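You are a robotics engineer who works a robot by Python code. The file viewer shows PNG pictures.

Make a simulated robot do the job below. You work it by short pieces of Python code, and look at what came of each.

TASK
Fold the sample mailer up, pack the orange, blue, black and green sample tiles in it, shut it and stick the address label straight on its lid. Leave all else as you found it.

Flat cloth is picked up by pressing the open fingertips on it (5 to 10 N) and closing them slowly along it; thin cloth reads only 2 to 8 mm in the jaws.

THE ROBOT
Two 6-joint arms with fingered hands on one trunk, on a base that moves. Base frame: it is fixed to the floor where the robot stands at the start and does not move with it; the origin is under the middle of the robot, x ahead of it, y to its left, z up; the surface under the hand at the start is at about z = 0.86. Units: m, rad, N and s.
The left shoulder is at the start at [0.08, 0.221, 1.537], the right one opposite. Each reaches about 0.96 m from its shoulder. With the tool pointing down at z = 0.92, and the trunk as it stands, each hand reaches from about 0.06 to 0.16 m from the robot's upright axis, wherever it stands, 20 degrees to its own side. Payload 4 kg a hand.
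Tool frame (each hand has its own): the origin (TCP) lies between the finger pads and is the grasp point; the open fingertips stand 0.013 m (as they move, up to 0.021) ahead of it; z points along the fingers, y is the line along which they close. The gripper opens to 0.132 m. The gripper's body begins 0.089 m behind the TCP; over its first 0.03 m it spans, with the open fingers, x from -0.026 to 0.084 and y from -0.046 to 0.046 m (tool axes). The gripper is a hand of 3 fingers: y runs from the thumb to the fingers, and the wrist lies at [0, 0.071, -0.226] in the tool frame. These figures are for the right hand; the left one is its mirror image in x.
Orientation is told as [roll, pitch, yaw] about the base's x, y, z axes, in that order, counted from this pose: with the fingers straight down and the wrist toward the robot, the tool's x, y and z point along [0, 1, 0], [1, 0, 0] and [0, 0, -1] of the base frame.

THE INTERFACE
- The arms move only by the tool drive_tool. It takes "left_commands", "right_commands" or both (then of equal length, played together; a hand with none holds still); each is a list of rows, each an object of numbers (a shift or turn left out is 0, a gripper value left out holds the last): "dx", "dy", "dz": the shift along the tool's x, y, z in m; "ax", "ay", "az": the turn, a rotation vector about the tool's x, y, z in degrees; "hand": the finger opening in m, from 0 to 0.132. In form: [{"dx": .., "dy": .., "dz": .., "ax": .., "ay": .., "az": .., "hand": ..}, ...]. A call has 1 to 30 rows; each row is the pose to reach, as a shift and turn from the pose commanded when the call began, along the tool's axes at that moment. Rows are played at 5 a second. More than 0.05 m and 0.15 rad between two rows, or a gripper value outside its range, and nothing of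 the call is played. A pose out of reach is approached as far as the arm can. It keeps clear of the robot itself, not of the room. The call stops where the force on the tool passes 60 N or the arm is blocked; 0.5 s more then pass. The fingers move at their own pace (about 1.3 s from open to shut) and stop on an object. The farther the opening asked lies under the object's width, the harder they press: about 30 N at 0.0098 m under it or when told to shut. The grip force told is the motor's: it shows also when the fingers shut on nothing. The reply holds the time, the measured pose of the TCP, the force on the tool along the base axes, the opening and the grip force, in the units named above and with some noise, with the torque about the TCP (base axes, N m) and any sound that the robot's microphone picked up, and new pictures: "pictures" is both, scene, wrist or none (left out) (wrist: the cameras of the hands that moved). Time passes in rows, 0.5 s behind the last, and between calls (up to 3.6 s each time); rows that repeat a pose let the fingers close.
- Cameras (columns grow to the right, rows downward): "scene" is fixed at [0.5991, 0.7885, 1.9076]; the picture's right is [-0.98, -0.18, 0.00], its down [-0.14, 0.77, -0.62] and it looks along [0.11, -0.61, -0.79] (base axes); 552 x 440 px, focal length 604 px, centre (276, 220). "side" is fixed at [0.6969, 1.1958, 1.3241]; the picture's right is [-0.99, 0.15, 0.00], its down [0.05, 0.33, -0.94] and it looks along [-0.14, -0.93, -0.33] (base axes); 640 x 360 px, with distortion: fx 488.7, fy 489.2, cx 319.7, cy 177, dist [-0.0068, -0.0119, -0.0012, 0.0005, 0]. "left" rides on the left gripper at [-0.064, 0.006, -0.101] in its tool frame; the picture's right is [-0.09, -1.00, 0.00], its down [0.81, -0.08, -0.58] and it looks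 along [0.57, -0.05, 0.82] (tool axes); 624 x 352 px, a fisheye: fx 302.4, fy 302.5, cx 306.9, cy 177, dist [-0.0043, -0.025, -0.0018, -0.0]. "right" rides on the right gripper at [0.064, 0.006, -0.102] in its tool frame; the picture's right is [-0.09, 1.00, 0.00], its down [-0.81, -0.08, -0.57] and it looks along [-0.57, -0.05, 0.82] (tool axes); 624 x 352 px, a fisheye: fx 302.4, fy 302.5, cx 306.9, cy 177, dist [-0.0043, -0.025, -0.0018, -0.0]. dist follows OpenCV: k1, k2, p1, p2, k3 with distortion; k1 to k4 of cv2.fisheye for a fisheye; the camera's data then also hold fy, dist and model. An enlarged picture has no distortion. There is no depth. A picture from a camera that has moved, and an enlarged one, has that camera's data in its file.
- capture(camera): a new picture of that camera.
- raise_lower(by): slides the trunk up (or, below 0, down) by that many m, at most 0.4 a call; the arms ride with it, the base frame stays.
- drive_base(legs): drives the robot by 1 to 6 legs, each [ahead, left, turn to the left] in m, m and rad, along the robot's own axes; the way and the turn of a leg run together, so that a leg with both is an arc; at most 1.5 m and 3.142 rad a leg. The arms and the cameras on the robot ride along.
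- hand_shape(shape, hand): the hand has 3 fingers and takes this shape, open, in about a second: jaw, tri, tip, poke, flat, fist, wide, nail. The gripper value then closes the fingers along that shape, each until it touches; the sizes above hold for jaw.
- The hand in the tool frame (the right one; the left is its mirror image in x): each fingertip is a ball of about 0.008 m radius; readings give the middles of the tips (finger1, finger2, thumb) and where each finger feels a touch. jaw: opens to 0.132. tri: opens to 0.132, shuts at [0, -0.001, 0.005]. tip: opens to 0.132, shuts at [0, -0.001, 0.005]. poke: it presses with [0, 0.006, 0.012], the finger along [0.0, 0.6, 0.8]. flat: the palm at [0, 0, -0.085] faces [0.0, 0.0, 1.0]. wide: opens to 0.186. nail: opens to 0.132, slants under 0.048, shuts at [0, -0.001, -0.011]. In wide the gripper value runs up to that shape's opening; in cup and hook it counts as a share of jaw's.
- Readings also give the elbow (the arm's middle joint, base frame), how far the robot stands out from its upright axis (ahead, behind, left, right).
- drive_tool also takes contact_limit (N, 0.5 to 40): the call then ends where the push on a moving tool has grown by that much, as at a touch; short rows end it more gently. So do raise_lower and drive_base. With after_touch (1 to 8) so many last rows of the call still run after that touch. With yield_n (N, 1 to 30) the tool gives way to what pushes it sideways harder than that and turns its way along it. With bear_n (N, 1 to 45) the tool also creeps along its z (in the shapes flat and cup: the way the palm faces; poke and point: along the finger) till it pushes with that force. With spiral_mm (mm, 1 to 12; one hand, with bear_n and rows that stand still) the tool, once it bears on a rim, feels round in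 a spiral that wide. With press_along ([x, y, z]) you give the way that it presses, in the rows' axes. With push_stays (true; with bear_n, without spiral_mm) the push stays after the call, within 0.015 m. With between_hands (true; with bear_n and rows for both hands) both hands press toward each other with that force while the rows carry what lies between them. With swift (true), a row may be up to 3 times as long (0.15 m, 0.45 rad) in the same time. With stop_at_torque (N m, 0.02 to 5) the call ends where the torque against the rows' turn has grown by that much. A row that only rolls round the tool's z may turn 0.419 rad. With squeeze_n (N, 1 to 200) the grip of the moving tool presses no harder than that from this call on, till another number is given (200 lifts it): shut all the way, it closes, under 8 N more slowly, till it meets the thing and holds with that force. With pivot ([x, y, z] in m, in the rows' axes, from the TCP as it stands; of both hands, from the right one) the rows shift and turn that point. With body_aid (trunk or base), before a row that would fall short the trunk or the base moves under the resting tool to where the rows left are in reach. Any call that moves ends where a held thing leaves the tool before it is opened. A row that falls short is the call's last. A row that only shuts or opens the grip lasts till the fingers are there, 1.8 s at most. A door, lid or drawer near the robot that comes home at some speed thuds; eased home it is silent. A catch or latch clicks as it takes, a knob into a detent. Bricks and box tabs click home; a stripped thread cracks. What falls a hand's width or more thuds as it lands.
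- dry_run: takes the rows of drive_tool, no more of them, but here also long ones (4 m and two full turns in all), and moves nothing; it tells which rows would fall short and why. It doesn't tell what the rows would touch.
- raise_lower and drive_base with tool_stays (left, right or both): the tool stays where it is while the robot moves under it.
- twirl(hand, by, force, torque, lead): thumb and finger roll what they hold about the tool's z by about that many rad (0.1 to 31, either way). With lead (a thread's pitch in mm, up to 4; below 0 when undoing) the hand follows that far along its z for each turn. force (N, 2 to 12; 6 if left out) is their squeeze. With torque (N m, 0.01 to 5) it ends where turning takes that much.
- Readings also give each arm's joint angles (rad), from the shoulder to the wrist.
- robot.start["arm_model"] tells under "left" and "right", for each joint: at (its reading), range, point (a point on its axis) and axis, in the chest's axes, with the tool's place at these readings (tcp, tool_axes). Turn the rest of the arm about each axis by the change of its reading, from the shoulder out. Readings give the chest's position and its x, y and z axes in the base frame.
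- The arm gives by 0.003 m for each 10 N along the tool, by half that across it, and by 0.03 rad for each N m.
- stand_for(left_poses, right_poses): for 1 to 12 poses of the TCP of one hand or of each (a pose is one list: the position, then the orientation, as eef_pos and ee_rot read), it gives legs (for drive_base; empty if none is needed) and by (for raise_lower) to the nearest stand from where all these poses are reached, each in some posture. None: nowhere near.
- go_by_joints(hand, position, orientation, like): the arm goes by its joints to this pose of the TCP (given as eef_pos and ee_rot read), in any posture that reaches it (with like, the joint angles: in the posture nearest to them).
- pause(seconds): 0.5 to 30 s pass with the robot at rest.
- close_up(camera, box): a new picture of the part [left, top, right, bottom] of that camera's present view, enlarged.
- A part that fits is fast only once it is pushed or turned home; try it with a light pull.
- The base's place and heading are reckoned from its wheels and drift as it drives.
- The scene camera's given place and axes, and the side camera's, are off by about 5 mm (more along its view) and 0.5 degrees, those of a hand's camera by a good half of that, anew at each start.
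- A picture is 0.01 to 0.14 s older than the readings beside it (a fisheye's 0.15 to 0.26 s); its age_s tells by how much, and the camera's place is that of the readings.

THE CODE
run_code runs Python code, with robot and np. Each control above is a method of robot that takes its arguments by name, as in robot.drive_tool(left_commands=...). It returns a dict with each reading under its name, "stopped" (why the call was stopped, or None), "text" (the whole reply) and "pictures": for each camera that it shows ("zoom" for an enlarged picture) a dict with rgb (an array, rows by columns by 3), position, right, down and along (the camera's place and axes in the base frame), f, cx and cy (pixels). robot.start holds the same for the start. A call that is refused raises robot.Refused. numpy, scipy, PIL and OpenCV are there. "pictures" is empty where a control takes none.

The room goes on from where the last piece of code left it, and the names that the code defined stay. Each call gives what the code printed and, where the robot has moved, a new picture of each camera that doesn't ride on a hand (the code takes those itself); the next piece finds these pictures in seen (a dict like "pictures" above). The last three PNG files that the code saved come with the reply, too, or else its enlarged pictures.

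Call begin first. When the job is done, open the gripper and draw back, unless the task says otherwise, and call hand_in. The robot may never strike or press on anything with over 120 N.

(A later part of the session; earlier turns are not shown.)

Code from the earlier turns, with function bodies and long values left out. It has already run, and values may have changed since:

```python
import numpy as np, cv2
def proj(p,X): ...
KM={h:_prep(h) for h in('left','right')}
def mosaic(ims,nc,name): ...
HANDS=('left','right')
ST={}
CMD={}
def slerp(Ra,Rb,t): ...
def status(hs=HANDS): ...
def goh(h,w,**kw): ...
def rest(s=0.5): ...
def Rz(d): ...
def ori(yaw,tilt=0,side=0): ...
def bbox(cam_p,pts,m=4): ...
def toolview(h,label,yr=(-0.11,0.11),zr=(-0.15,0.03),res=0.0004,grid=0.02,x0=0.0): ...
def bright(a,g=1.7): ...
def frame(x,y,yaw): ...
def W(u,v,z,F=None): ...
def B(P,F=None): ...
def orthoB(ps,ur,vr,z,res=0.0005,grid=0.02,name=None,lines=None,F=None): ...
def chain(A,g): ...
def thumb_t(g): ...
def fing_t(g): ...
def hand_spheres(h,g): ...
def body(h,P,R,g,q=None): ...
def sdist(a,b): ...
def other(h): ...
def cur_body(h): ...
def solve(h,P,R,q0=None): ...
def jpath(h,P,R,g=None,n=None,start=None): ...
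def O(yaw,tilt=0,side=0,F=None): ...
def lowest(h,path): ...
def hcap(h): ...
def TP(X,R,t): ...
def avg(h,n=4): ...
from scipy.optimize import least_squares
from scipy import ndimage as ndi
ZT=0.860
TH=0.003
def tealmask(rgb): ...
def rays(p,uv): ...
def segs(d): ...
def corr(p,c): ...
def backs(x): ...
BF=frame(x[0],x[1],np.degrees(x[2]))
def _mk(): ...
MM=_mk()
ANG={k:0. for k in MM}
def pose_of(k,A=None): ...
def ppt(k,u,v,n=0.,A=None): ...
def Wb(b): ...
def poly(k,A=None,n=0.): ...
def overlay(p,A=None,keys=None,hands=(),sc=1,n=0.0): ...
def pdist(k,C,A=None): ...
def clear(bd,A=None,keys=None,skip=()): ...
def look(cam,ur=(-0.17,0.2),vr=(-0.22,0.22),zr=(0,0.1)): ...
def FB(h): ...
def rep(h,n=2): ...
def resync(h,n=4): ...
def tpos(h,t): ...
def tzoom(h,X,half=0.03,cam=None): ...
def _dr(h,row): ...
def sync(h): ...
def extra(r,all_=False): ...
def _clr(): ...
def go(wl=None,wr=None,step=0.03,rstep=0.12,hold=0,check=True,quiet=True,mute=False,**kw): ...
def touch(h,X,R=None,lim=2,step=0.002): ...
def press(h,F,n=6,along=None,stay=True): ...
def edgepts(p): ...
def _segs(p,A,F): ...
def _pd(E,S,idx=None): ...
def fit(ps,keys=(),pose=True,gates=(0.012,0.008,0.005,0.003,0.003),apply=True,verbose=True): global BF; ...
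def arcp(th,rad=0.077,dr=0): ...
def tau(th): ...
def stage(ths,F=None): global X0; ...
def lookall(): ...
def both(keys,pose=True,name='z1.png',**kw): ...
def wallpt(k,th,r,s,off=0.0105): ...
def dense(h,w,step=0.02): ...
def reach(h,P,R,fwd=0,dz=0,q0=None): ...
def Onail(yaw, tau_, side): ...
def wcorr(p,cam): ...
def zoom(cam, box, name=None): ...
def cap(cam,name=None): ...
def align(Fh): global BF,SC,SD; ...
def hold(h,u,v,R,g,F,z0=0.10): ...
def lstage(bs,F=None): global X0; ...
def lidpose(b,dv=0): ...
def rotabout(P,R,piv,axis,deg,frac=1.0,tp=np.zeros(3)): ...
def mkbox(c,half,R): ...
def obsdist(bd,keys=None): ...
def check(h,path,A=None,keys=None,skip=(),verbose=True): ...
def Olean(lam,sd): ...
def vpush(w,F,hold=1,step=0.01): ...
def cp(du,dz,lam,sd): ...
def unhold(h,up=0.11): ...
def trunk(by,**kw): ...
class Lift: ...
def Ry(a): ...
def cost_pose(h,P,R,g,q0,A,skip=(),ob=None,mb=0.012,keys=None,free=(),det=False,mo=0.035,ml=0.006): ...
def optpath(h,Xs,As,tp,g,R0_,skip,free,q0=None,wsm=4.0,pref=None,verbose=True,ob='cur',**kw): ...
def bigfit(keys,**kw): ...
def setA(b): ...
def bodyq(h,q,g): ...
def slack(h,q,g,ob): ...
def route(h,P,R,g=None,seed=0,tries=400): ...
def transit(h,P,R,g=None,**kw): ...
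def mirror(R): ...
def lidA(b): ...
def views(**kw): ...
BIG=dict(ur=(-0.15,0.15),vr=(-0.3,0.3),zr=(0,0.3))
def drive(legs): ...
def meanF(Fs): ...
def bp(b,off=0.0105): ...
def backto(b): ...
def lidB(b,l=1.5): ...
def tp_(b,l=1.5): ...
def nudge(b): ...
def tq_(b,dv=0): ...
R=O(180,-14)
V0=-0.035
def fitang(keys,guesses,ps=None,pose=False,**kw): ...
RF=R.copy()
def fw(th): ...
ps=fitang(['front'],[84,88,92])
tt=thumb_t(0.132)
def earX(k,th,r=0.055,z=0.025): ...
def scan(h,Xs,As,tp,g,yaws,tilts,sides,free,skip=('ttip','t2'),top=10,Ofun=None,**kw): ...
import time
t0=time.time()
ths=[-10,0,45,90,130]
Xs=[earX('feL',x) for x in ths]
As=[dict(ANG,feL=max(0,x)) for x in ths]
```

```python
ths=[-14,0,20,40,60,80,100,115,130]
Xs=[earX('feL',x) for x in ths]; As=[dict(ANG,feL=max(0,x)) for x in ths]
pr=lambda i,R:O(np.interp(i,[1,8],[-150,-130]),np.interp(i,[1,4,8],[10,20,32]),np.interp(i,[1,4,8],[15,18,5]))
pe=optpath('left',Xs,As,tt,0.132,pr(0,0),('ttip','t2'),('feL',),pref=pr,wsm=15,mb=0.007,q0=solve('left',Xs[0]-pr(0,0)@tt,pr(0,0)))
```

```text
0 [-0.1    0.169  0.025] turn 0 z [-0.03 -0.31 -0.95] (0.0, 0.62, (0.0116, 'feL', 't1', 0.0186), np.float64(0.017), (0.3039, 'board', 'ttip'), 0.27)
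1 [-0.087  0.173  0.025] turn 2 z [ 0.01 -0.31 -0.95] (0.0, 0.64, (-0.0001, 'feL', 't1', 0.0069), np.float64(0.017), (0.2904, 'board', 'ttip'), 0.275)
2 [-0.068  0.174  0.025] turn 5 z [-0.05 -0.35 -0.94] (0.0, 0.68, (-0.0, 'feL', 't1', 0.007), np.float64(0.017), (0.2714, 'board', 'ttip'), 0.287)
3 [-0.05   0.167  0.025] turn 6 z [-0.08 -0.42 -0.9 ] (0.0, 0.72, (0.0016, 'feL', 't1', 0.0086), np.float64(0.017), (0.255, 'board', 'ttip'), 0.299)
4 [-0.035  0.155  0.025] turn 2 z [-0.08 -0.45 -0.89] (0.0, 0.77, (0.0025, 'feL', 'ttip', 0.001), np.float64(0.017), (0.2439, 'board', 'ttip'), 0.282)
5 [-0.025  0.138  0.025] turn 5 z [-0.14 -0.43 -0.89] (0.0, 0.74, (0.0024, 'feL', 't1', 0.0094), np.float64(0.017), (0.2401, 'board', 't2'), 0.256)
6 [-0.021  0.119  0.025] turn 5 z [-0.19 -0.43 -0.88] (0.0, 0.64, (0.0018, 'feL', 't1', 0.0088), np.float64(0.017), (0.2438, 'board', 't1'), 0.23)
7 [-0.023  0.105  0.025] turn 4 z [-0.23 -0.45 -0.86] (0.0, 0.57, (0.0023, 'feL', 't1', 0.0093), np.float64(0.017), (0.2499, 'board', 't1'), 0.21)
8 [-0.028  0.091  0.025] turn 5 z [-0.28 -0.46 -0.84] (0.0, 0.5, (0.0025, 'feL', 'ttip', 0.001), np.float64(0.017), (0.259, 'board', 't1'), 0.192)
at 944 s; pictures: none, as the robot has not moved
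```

```python
transit('left',*pe[0]); rest(); rep('left',1); rep('right',1)
LV=dict(ur=(-0.13,0.13),vr=(0.05,0.27),zr=(0,0.1))
p,q=views(**LV); w=hcap('left'); fit([p,q],[],pose=True,apply=False)
mosaic([overlay(p,hands=HANDS),overlay(q,hands=HANDS),overlay(w,hands=HANDS)],2,'z1.png')
```

```text
left tcp [-166.5  138.    40.8] f1 [-237.1  112.9   46. ] f2 [-225.4   93.2   52. ] th [-100.7  170.4   23.5] F [ 0.3 -0.3  0. ] 
right tcp [   3.2 -243.5   13.9] f1 [ -63.6 -255.2   10.6] f2 [ -62.9 -231.    10.2] th [  68.2 -244.     9.4] F [ 0.6  0.1 25.2] [[0.0113, 0.0722, 0.0119], [-0.0119, 0.0723, 0.012], [0.0013, -0.065, 0.0108]]
fit: shift [2.  0.4] dyaw -0.39 {} n [(917, 950), (618, 625)] rms 1.41
at 950 s; pictures: scene, side, z1.png
```

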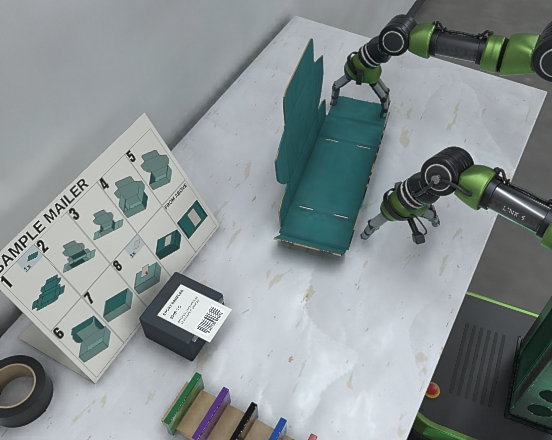

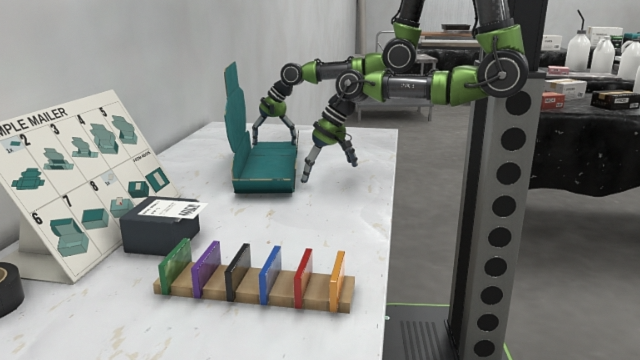

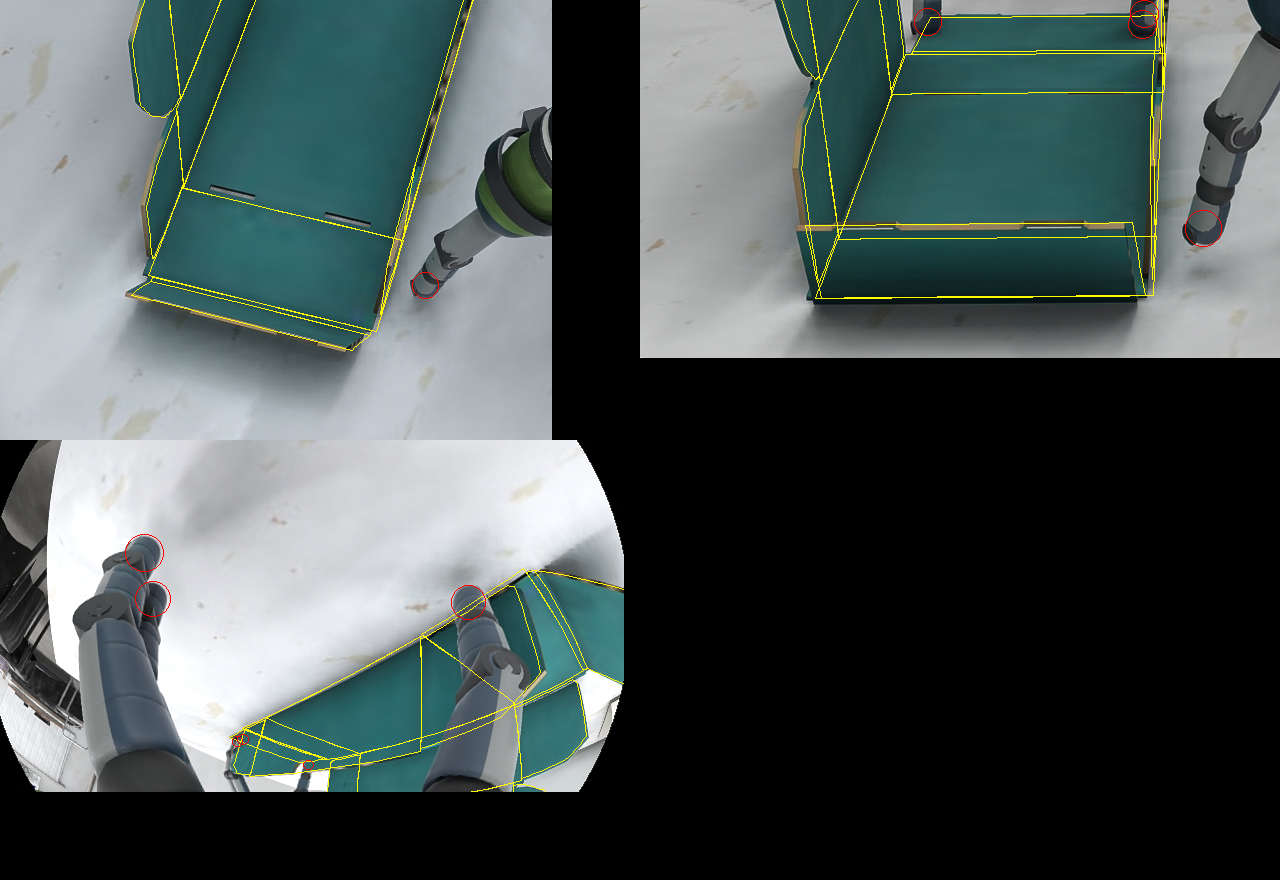

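```python
ps=views(**BIG); fit(ps+[p,q],['front','back','lid','spL','inL'],pose=True,gates=(0.006,0.004,0.003,0.002))
def earpath(k,Rs,ths0,ths,**kw):
    out=[]
    for x in ths:
        j=np.interp(x,ths0,np.arange(len(ths0))); i=min(int(j),len(ths0)-2); R_=slerp(Rs[i],Rs[i+1],j-i)
        out.append((earX(k,x,**kw)-R_@tt,R_,0.132))
    return out
Rs=[x[1] for x in pe]; ths0=list(ths)
goh('left',earpath('feL',Rs,ths0,[-7,0,10,20,30,40]),step=0.008,hold=1,contact_limit=6); rep('left',1)
goh('left',earpath('feL',Rs,ths0,[50,60,70,80,90,100,110,120,128]),step=0.008,hold=2,contact_limit=6); rep('left',1)
ANG['feL']=128
p,q=views(**LV); fit([p,q],['front','feL'],pose=False)
mosaic([overlay(p,hands=HANDS),overlay(q,hands=HANDS),p['rgb'],q['rgb']],2,'z1.png')
```

```text
fit: shift [ 1.8 -0.9] dyaw -0.47 {'front': 88.6, 'back': 85.0, 'lid': -0.6, 'spL': 1.0, 'inL': 45.0} n [(502, 604), (382, 717), (864, 950), (512, 625)] rms 0.82
left tcp [-111.5  133.2   50.5] f1 [-178.9  103.6   65.1] f2 [-165.1   85.6   72.1] th [-50.1 169.   23.8] F [-0.7  0.1  0.2] [None, None, [0.0057, -0.0821, 0.0082]]
left tcp [-70.5  48.2  68.6] f1 [-124.5    8.   101.9] f2 [-106.4   -7.2  104.1] th [-27.1  92.3  25.1] F [0.2 1.1 0.3] [None, None, [0.0006, -0.0675, 0.0091]]
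fit: shift [0. 0.] dyaw 0.00 {'front': 84.8, 'feL': 132.5} n [(859, 911), (526, 616)] rms 0.98
at 959 s; pictures: scene, side, z1.png
```

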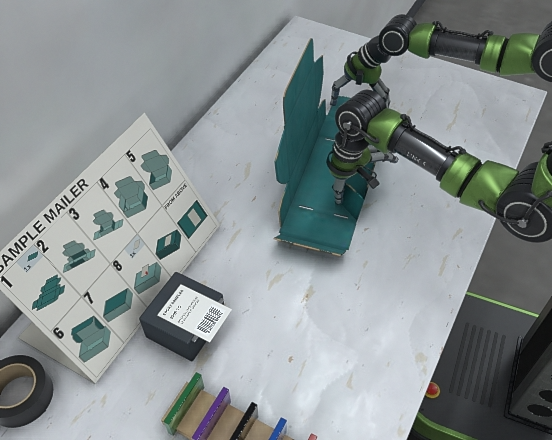

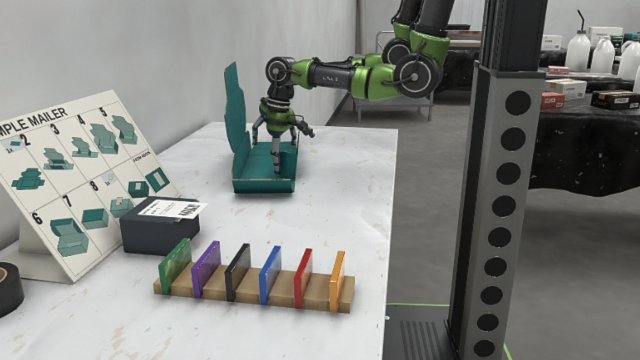

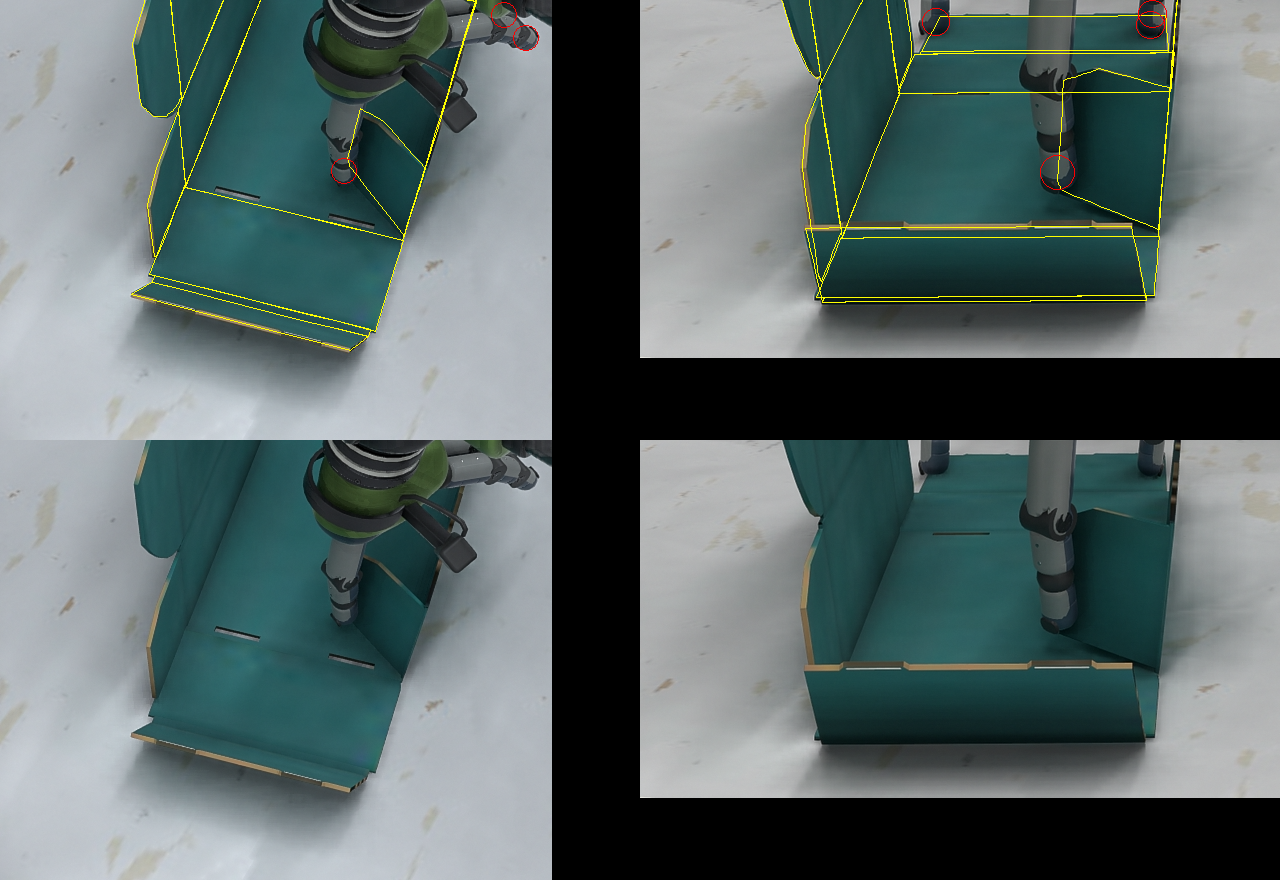

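```python
goh('left',earpath('feL',Rs,ths0,[118,108,98,88,78,68]),step=0.008,hold=2); rep('left',1)
ps=fitang(['front','feL'],[(87,90),(87,97),(87,104)],**LV)
mosaic([overlay(ps[0],hands=HANDS),overlay(ps[1],hands=HANDS),ps[0]['rgb'],ps[1]['rgb']],2,'z1.png')
t0=time.time()
ths=[-10,0,45,90,130]
Xs=[earX('beL',x) for x in ths]; As=[dict(ANG,beL=max(0,x)) for x in ths]
for a,b in ((0,2),(2,3),(3,5)):
    print(ths[a:b]); o=scan('left',Xs[a:b],As[a:b],tt,0.132,range(-180,180,30),(0,15,30,45),(-40,-20,0,20,40),('beL',),mb=0.008,top=8)
print(time.time()-t0)
```

```text
left tcp [-89.7 111.5  58.6] f1 [-155.1   79.4   76.7] f2 [-140.3   62.2   83.5] th [-31.8 148.3  29.6] F [-0.2  0.2  0.1] 
{'front': np.float64(86.7), 'feL': np.float64(105.8)}
[-10, 0]
(np.float64(0.02), (150, 30, 20), 1, (0.0, 0.42, (0.0023, 'beL', 't1', 0.0103), np.float64(0.016), (0.1107, 'board', 'cam'), 0.332), array([ 0.1,  0.6,  0. ,  0.8,  0.4, -1.4,  2.6]))
(np.float64(0.05), (-150, 45, 20), 1, (0.0, 0.27, (-0.0006, 'beL', 't1', 0.0074), np.float64(0.016), (0.1106, 'board', 't1'), 0.324), array([ 0.1,  0.4,  0. ,  1. ,  0.4, -1.4, -2.7]))
(np.float64(0.13), (120, 15, 20), 1, (0.0, 0.56, (-0.0009, 'beL', 't1', 0.0071), np.float64(0.016), (0.0846, 'board', 'cam'), 0.336), array([ 0.1,  0.6,  0. ,  0.8,  0.5, -1.4,  2. ]))
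(np.float64(1.08), (-180, 30, 40), 1, (0.0, 0.17, (-0.0009, 'beL', 't1', 0.0071), np.float64(0.016), (0.0954, 'disp', 'cam'), 0.34), array([ 0.3,  0.5,  0. ,  0.8,  0.7, -1.3,  2.8]))
(np.float64(2.66), (120, 0, 20), 1, (0.0, 0.61, (-0.0051, 'beL', 't1', 0.0029), np.float64(0.011), (0.0982, 'board', 'cam'), 0.339), array([ 0.2,  0.5,  0. ,  0.9,  0.8, -1.4,  1.9]))
(np.float64(6.52), (-150, 30, 20), 1, (0.0, 0.41, (-0.0081, 'beL', 't1', -0.0001), np.float64(0.016), (0.1191, 'board', 't2'), 0.312), array([ 0.1,  0.2,  0. ,  1.3,  0.2, -1.2, -2.6]))
(np.float64(9.05), (-180, 15, 40), 1, (0.0, 0.14, (-0.0085, 'beL', 't1', -0.0005), np.float64(0.016), (0.1076, 'disp', 'cam'), 0.333), array([ 0.3,  0.2,  0. ,  1.2,  0.8, -1.1,  2.9]))
(np.float64(9.17), (-120, 45, 20), 1, (0.0, 0.73, (-0.0096, 'beL', 't1', -0.0016), np.float64(0.016), (0.1185, 'board', 't2'), 0.285), array([ 0.1,  0.3,  0. ,  1.3,  0.3, -1.3, -2.2]))
[45]
(np.float64(0.0), (-150, 30, 20), 0, (0.0, 0.44, (0.0015, 'beL', 't1', 0.0095), np.float64(0.02), (0.1602, 'board', 't1'), 0.3), array([ 0. ,  0.1,  0. ,  1.5,  0.2, -1.3, -2.6]))
(np.float64(0.0), (-120, 45, 20), 0, (0.0, 0.69, (0.0025, 'beL', 'ttip', 0.001), np.float64(0.02), (0.1596, 'board', 't1'), 0.268), array([ 0.1,  0.1,  0. ,  1.4,  0.3, -1.3, -2.1]))
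(np.float64(0.0), (-120, 45, 40), 0, (0.0, 0.57, (0.0025, 'beL', 'ttip', 0.001), np.float64(0.02), (0.1616, 'board', 't2'), 0.286), array([ 0.2, -0. ,  0. ,  1.5,  0.6, -1. , -2.4]))
(np.float64(0.0), (-90, 45, 0), 0, (0.0, 0.44, (0.0019, 'beL', 't1', 0.0099), np.float64(0.02), (0.1609, 'board', 't2'), 0.258), array([ 0. ,  0.3,  0. ,  1.3,  0.1, -1.6, -1.5]))
(np.float64(0.0), (-30, 45, -40), 0, (0.0, 0.33, (0.0025, 'beL', 'ttip', 0.001), np.float64(0.02), (0.0763, 'board', 'ftip'), 0.34), array([ 0.2,  0.5,  0. ,  0.8,  0.6, -1.7, -0.7]))
(np.float64(0.0), (120, 0, 20), 0, (0.0, 0.54, (0.0021, 'beL', 't1', 0.0101), np.float64(0.015), (0.1223, 'disp', 'cam'), 0.334), array([ 0.2,  0.3,  0. ,  1.1,  0.8, -1.5,  2. ]))
(np.float64(0.01), (90, 0, 20), 0, (0.0, 0.41, (0.0025, 'beL', 'ttip', 0.001), np.float64(0.015), (0.0816, 'board', 'cam'), 0.341), array([ 0.2,  0.6,  0. ,  0.5,  0.7, -1.6,  1.5]))
(np.float64(0.02), (150, 30, 40), 0, (0.0, 0.42, (0.0025, 'beL', 'ttip', 0.001), np.float64(0.02), (0.1103, 'disp', 'cam'), 0.343), array([ 0.2,  0.7,  0. ,  0.5,  0.7, -1.5,  2.4]))
[90, 130]
(np.float64(0.0), (-90, 45, 40), 0, (0.0, 0.89, (0.0025, 'beL', 'ttip', 0.001), np.float64(0.022), (0.1992, 'board', 'ttip'), 0.214), array([-0.3, -0.2,  0. ,  1.6, -0.2, -0.8, -1.1]))
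(np.float64(0.03), (-150, 30, 20), 1, (0.0, 0.63, (0.0021, 'beL', 't1', 0.0101), np.float64(0.021), (0.2098, 'board', 't1'), 0.232), array([-0.1,  0.1,  0. ,  1.5,  0.1, -1.2, -2.4]))
(np.float64(0.03), (-120, 30, 20), 1, (0.0, 0.76, (0.0025, 'beL', 'ttip', 0.001), np.float64(0.021), (0.2154, 'board', 't2'), 0.187), array([-0.3,  0. ,  0. ,  1.6, -0.1, -1.2, -1.7]))
(np.float64(0.03), (-120, 45, 20), 0, (0.0, 0.69, (0.0025, 'beL', 'ttip', 0.001), np.float64(0.022), (0.1941, 'board', 't1'), 0.231), array([-0.1,  0.1,  0. ,  1.5,  0.2, -1.3, -2. ]))
(np.float64(0.03), (-120, 45, 40), 1, (0.0, 0.8, (0.0025, 'beL', 'ttip', 0.001), np.float64(0.021), (0.2099, 'board', 't1'), 0.216), array([-0. , -0.1,  0. ,  1.5,  0.5, -0.9, -2.2]))
(np.float64(0.03), (-90, 30, 20), 1, (0.0, 0.63, (0.0025, 'beL', 'ttip', 0.001), np.float64(0.021), (0.216, 'board', 'ttip'), 0.167), array([-0.4,  0.1,  0. ,  1.5, -0.3, -1.4, -1.1]))
(np.float64(0.03), (-90, 45, 0), 1, (0.0, 0.44, (0.0025, 'beL', 'ttip', 0.001), np.float64(0.021), (0.2093, 'board', 't1'), 0.187), array([-0.1,  0.3,  0. ,  1.3,  0.1, -1.6, -1.3]))
(np.float64(0.03), (-90, 45, 20), 1, (0.0, 0.76, (0.0025, 'beL', 'ttip', 0.001), np.float64(0.021), (0.2156, 'board', 't2'), 0.181), array([-0.2,  0. ,  0. ,  1.6, -0. , -1.2, -1.3]))
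128.80246424674988
at 963 s; pictures: scene, side, z1.png
```

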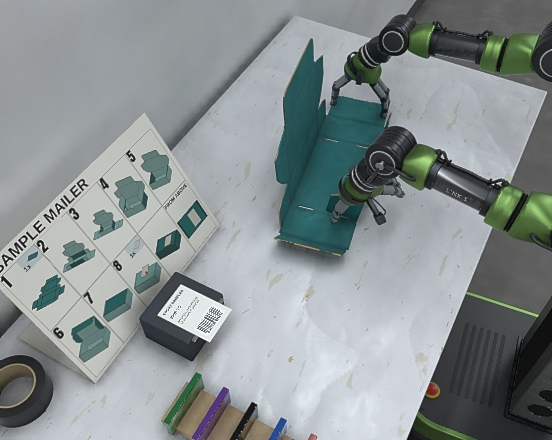

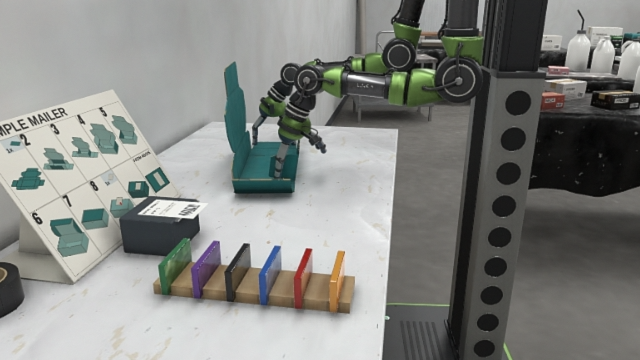

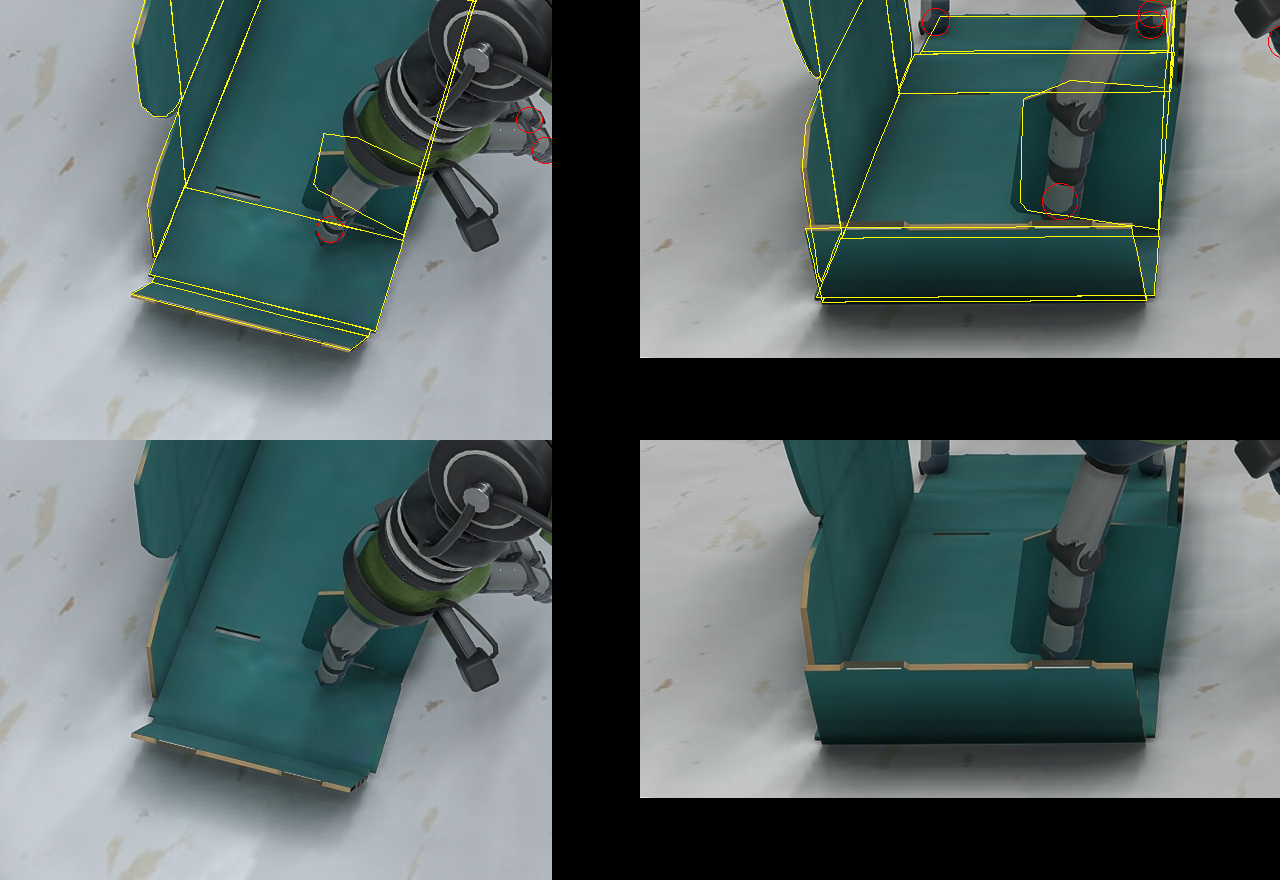

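```python
src='''
def brownpts(p,thr=14):
    a=ndi.gaussian_filter(p['rgb'].astype(float),(0.6,0.6,0)); T=a[...,0]-a[...,2]; teal=(a[...,1]-a[...,0]>14)&(a[...,0]<0.75*a[...,1])
    m=(T>thr)&(a[...,0]>a[...,1]+3)&ndi.binary_dilation(teal,iterations=5)
    r,c=np.nonzero(m); return np.stack([c+0.5,r+0.5],1)
def _bsegs(p,A,F,keys=None):
    S=[]; sub=4 if p.get('model')=='fisheye' else 1
    for k in (keys or MM):
        R,t=pose_of(k,A); V=np.array(MM[k][3],float)/1000; P=np.c_[V,np.full(len(V),TH/2)]@R.T+t; P=P@F['R'].T+F['o']+[0,0,ZT]; Q=np.roll(P,-1,0)
        for i in range(sub): S.append(np.stack([P+(Q-P)*i/sub,P+(Q-P)*(i+1)/sub],1))
    return proj(p,np.concatenate(S))
def fit2(ps,keys=(),pose=False,gates=(0.008,0.005,0.003,0.0025),apply=True,verbose=True,A0=None):
    global BF
    A0=dict(A0 or ANG); D=[]
    for p in ps:
        s=np.linalg.norm(p['position']-W(0,0,0.04))/p['f']
        if '_e' not in p: p['_e']=edgepts(p); p['_b']=brownpts(p)
        for e,fn in((p['_e'],_segs),(p['_b'],_bsegs)):
            if len(e): D.append((p,e[::max(1,len(e)//400)],fn,s))
    x0=np.r_[BF['o'][:2]*1000,BF['yaw'],[A0[k] for k in keys]]; x=x0.copy()
    def st(x):
        A=dict(A0); A.update(zip(keys,[float(v) for v in x[3:]])); return A,(frame(x[0]/1000,x[1]/1000,x[2]) if pose else BF)
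    for g in gates:
        A,F=st(x); sel=[]
        for p,E,fn,s in D:
            d,i=_pd(E,fn(p,A,F)); ok=d*s<g; sel.append((E[ok],i[ok]))
        def f(x):
            A,F=st(x); return np.concatenate([_pd(E,fn(p,A,F),i)*s*1000 for (p,_,fn,s),(E,i) in zip(D,sel) if len(E)]+[(x-x0)*0.03])
        sol=least_squares(f,x,loss='soft_l1',f_scale=0.8,max_nfev=8); x=sol.x
    A,F=st(x); sc=sum(np.exp(-(_pd(E,fn(p,A,F))[0]*s/0.0018)**2).sum() for p,E,fn,s in D)
    if verbose: print('fit: shift',np.round((F['o']-BF['o'])@BF['R']*1000,1)[:2],'dyaw %.2f'%(F['yaw']-BF['yaw']),{k:round(float(A[k]),1) for k in keys},'score %d/%d'%(sc,sum(len(d[1]) for d in D)))
    if apply: ANG.update(A); BF=F
    return A,F,sc
def fitg(ps,keys,guesses,pose=False,**kw):
    global BF
    rs=[fit2(ps,keys,pose,apply=False,verbose=False,A0=dict(ANG,**dict(zip(keys,np.atleast_1d(g)))),**kw) for g in guesses]
    A,F,sc=max(rs,key=lambda r:r[2])
    print('fit: shift',np.round((F['o']-BF['o'])@BF['R']*1000,1)[:2],'dyaw %.2f'%(F['yaw']-BF['yaw']),{k:round(float(A[k]),1) for k in keys},'scores',[int(r[2]) for r in rs]); ANG.update(A); BF=F
def show(ps,name='z1.png',raw=True,keys=None):
    mosaic([overlay(p,hands=HANDS,keys=keys) for p in ps]+([p['rgb'] for p in ps] if raw else []),max(2,len(ps)) if len(ps)<4 else 2,name)
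'''
open('lib10.py','w').write(src); exec(src)
w=hcap('left'); ps=views(**LV)+views(**BIG)
fitg(ps,['front','feL'],[(85,90),(85,97),(85,104)]); show(ps[:2])
ths=[-13,0,20,40,60,80,100,115,130]
Xs=[earX('beL',x) for x in ths]; As=[dict(ANG,beL=max(0,x)) for x in ths]
pr=lambda i,R:O(np.interp(i,[1,8],[-148,-130]),np.interp(i,[1,3,8],[46,35,30]),np.interp(i,[1,4,8],[20,20,20]))
pe=optpath('left',Xs,As,tt,0.132,pr(0,0),('ttip','t2'),('beL',),pref=pr,wsm=15,mb=0.008,q0=solve('left',Xs[0]-pr(0,0)@tt,pr(0,0)))
```

```text
fit: shift [0. 0.] dyaw 0.00 {'front': 81.5, 'feL': 87.3} scores [2190, 2265, 2177]
0 [0.102 0.17  0.023] turn 0 z [-0.49 -0.59 -0.65] (0.0, 0.28, (0.0071, 'dustL', 'f0', 0.0151), np.float64(0.015), (0.1005, 'board', 't1'), 0.322)
1 [0.089 0.173 0.024] turn 1 z [-0.5  -0.57 -0.65] (0.0, 0.28, (-0.0001, 'beL', 't1', 0.0079), np.float64(0.016), (0.1093, 'board', 't1'), 0.324)
2 [0.07  0.174 0.026] turn 8 z [-0.39 -0.58 -0.71] (0.0, 0.4, (0.0012, 'beL', 't1', 0.0092), np.float64(0.018), (0.1321, 'board', 't1'), 0.309)
3 [0.052 0.167 0.027] turn 7 z [-0.29 -0.57 -0.77] (0.0, 0.53, (0.0021, 'beL', 't1', 0.0101), np.float64(0.019), (0.1544, 'board', 't1'), 0.292)
4 [0.037 0.155 0.029] turn 2 z [-0.26 -0.58 -0.77] (0.0, 0.61, (0.0025, 'beL', 'ttip', 0.001), np.float64(0.021), (0.1728, 'board', 't1'), 0.276)
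5 [0.027 0.138 0.029] turn 5 z [-0.19 -0.58 -0.79] (0.0, 0.74, (0.0025, 'beL', 'ttip', 0.001), np.float64(0.021), (0.1904, 'board', 't1'), 0.255)
6 [0.023 0.119 0.03 ] turn 3 z [-0.17 -0.59 -0.79] (0.0, 0.77, (0.0025, 'beL', 'ttip', 0.001), np.float64(0.022), (0.2025, 'board', 't1'), 0.232)
7 [0.025 0.105 0.03 ] turn 3 z [-0.14 -0.58 -0.8 ] (0.0, 0.77, (0.0025, 'beL', 'ttip', 0.001), np.float64(0.022), (0.2092, 'board', 't1'), 0.214)
8 [0.03  0.091 0.029] turn 3 z [-0.09 -0.58 -0.81] (0.0, 0.79, (0.0012, 'front', 'ftip', 0.0092), np.float64(0.021), (0.2136, 'board', 't1'), 0.199)
at 963 s; pictures: scene, side, z1.png
```

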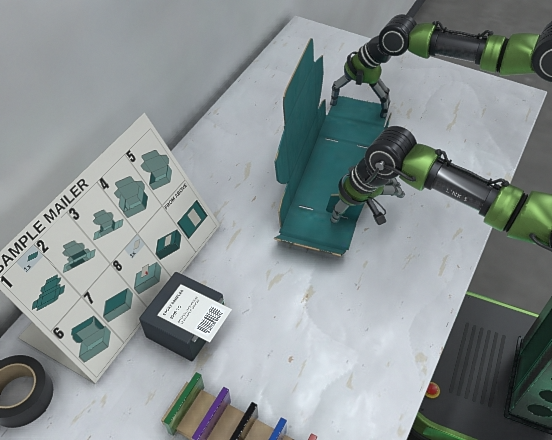

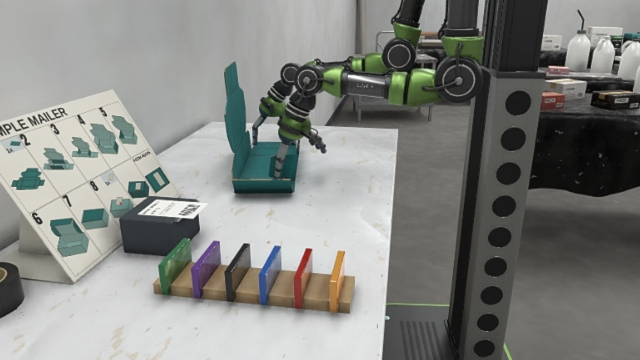

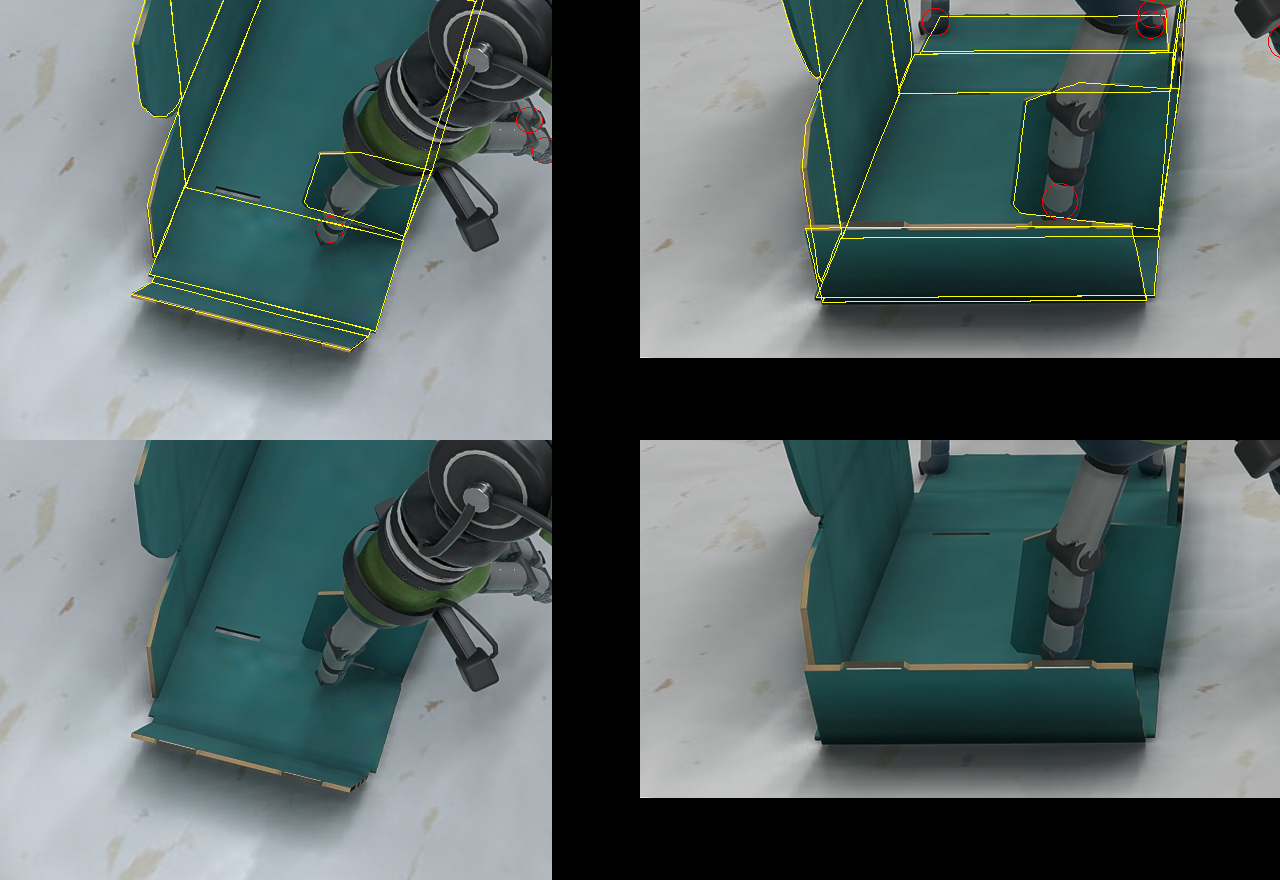

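```python
pe_b=pe; ths_b=list(ths)
goh('left',earpath('feL',Rs,ths0,[80,90,100,110,120,128,133]),step=0.008,hold=2,contact_limit=6); rep('left',1)
goh('left',earpath('feL',Rs,ths0,[120,108,98,88,78,65]),step=0.008,hold=1)
P0=CMD['left'][0]; goh('left',[(P0+[0,0,0.09],)])
ps=views(**LV)+views(**BIG); fitg(ps,['front','feL'],[(81,90),(81,97)])
transit('left',*pe_b[0]); rest(); rep('left',1)
p,q=views(**LV); show([p,q])
```

```text
left tcp [-74.8  44.8  73.5] f1 [-127.9    4.1  107.4] f2 [-109.6  -10.9  109.4] th [-31.5  89.6  30.2] F [ 0.2  0.8 -0.4] [None, None, [-0.0004, -0.0691, 0.0092]]
fit: shift [0. 0.] dyaw 0.00 {'front': 81.6, 'feL': 98.1} scores [2340, 2341]
left tcp [ 50.4 160.7  76.5] f1 [-10.8 156.  119.6] f2 [  1.  137.  127.5] th [102.7 169.7  23.2] F [ 0.3 -0.3 -0.1]
at 977 s; pictures: scene, side, z1.png
```

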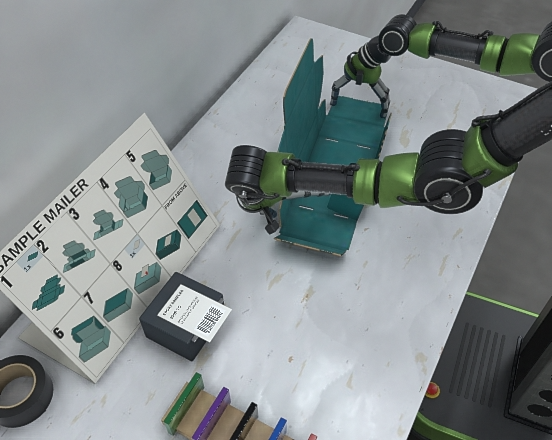

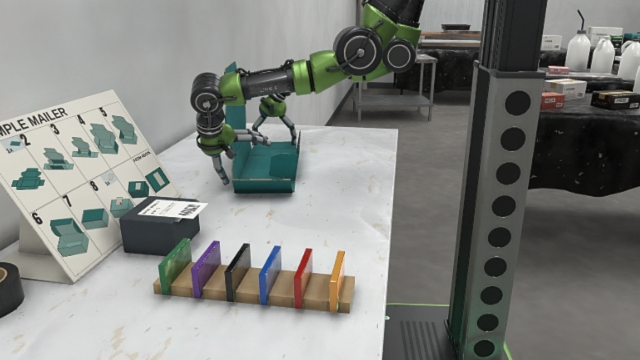

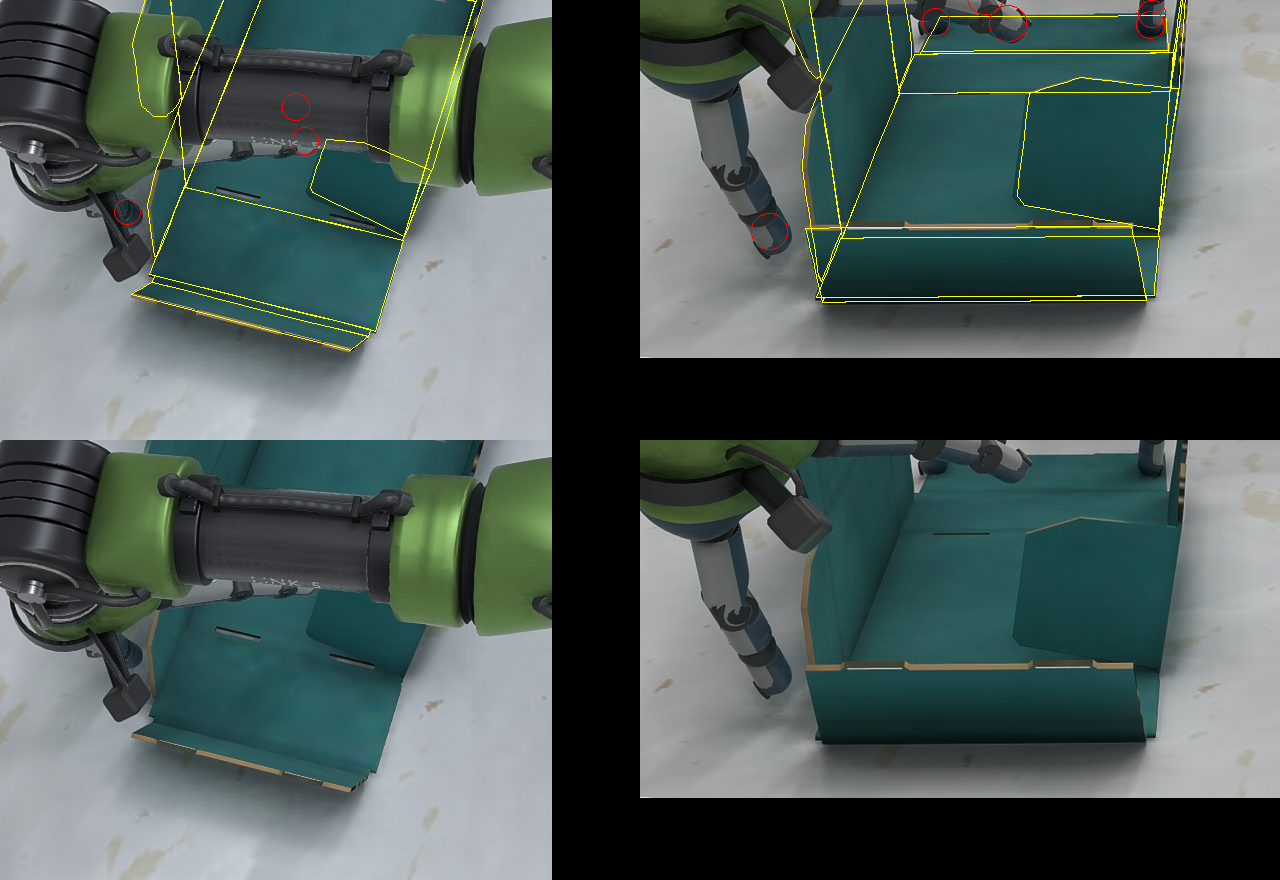

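```python
Rb=[x[1] for x in pe_b]
goh('left',earpath('beL',Rb,ths_b,[-6,0,10,20,30,40]),step=0.008,hold=1,contact_limit=6); rep('left',1)
goh('left',earpath('beL',Rb,ths_b,[50,60,70,80,90,100,110,118]),step=0.008,hold=2,contact_limit=6); rep('left',1)
ps=views(**LV)+views(**BIG); fitg(ps,['back','lid','beL'],[(85,0,118),(81,0,118),(89,0,118)]); show(ps[:2])
print(clear(cur_body('left'))[:4])
```

```text
left tcp [ -5.  144.4  70.3] f1 [-69.9 125.6 102.9] f2 [-56.3 107.8 110.7] th [ 51.7 167.   26.6] F [0.9 0.9 0.1] [None, None, [0.0001, -0.0674, 0.0085]]
left tcp [-25.7  66.8  68.7] f1 [-86.5  33.1  97.1] f2 [-69.8  18.3 104.9] th [ 26.6 102.9  28.9] F [-0.3  1.4 -0.3] [None, None, [0.0076, -0.0741, 0.0076]]
fit: shift [0. 0.] dyaw 0.00 {'back': 88.0, 'lid': -0.8, 'beL': 116.5} scores [2321, 2033, 2323]
[(-0.001, 'beL', 'ttip'), (0.0112, 'front', 'ftip'), (0.0185, 'floor', 'ttip'), (0.0241, 'sideL', 'ttip')]
at 985 s; pictures: scene, side, z1.png
```

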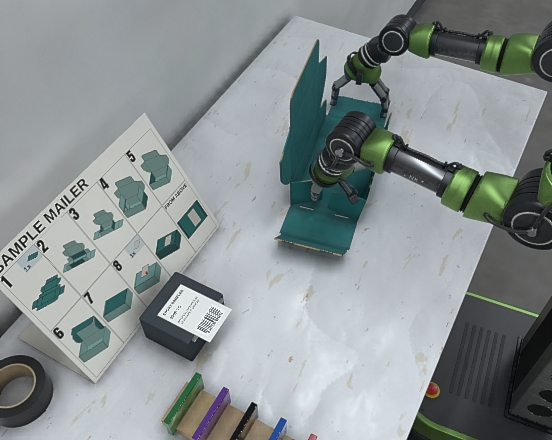

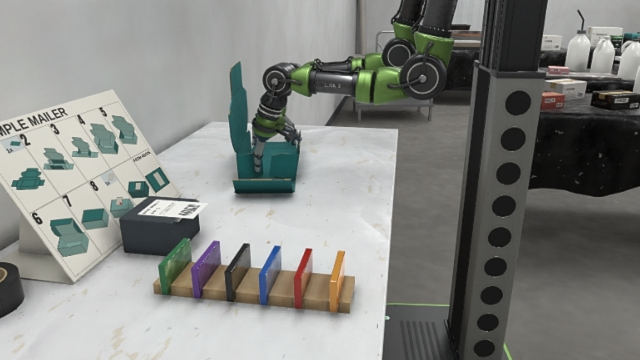

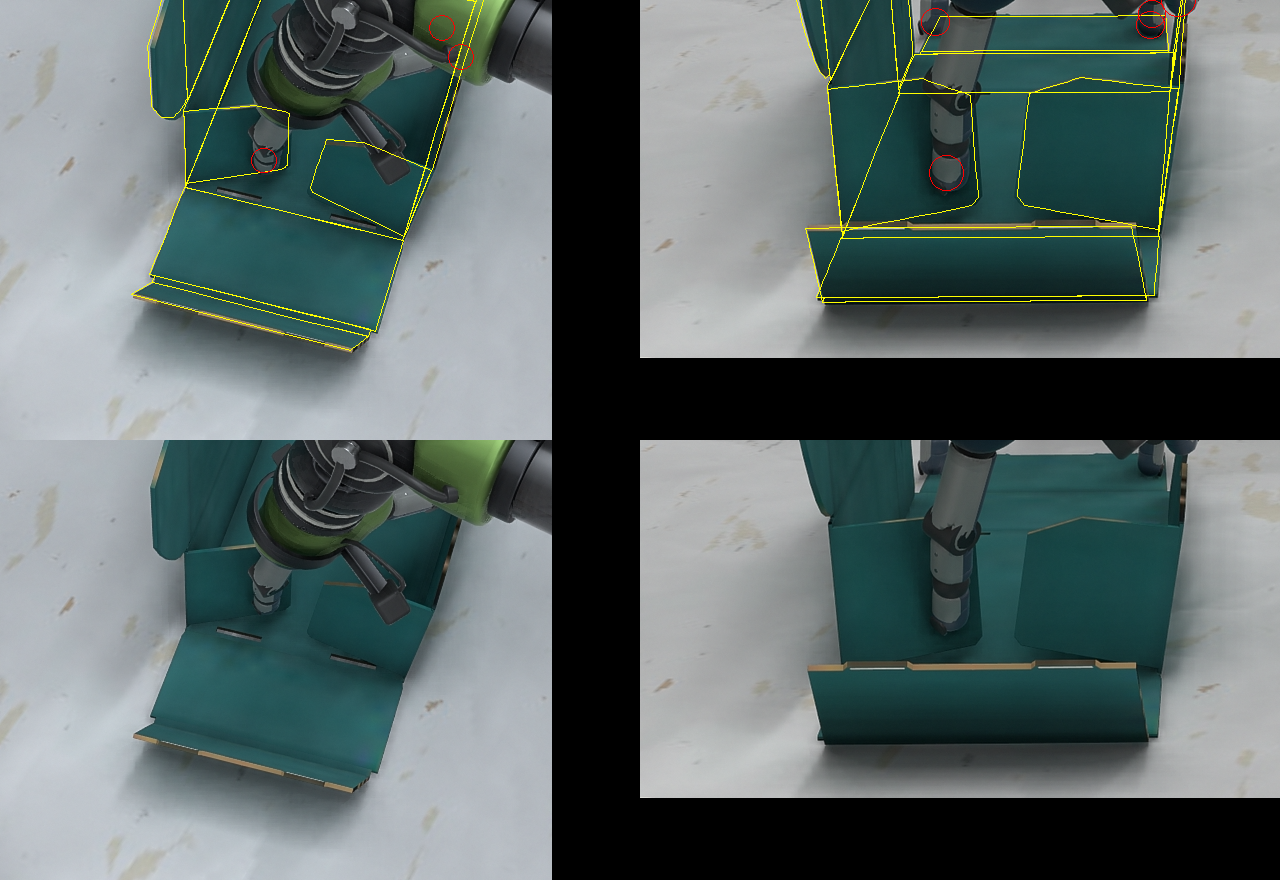

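```python
pp=earpath('beL',Rb,ths_b,[124,129,132]); check('left',pp,dict(ANG,beL=132),skip=('ttip',))
goh('left',pp,step=0.008,hold=2,contact_limit=6); rep('left',1)
goh('left',earpath('beL',Rb,ths_b,[120,108,98,88,78]),step=0.008,hold=1)
P0=CMD['left'][0]; goh('left',[(P0+BF['R']@[-0.03,0.02,0.02],),(P0+BF['R']@[-0.08,0.05,0.12],)])
ANG['beL']=95
ps=views(**LV)+views(**BIG); fitg(ps,['back','lid','beL','front','feL','inL'],[(85,0,92,81,98,45),(81,0,99,81,98,45),(88,0,95,81,98,45)],pose=True); show(ps[:2])
```

```text
left ik err 0.0000 margin 0.78 | other arm 0.199 ftip wrist | box (0.0036, 'beL', 't2') | obs (0.2126, 'board', 't1') | low 0.019
left tcp [-20.2  50.6  64.9] f1 [-80.2  14.5  92. ] f2 [-63.1   0.1  99.9] th [31.5 89.5 26.1] F [-0.4  1.2  0.2] [None, None, [0.0074, -0.0758, 0.007]]
fit: shift [-0.6  1. ] dyaw 0.16 {'back': 86.8, 'lid': -0.8, 'beL': 91.9, 'front': 81.3, 'feL': 96.6, 'inL': 45.5} scores [2353, 2092, 2353]
at 991 s; pictures: scene, side, z1.png
```

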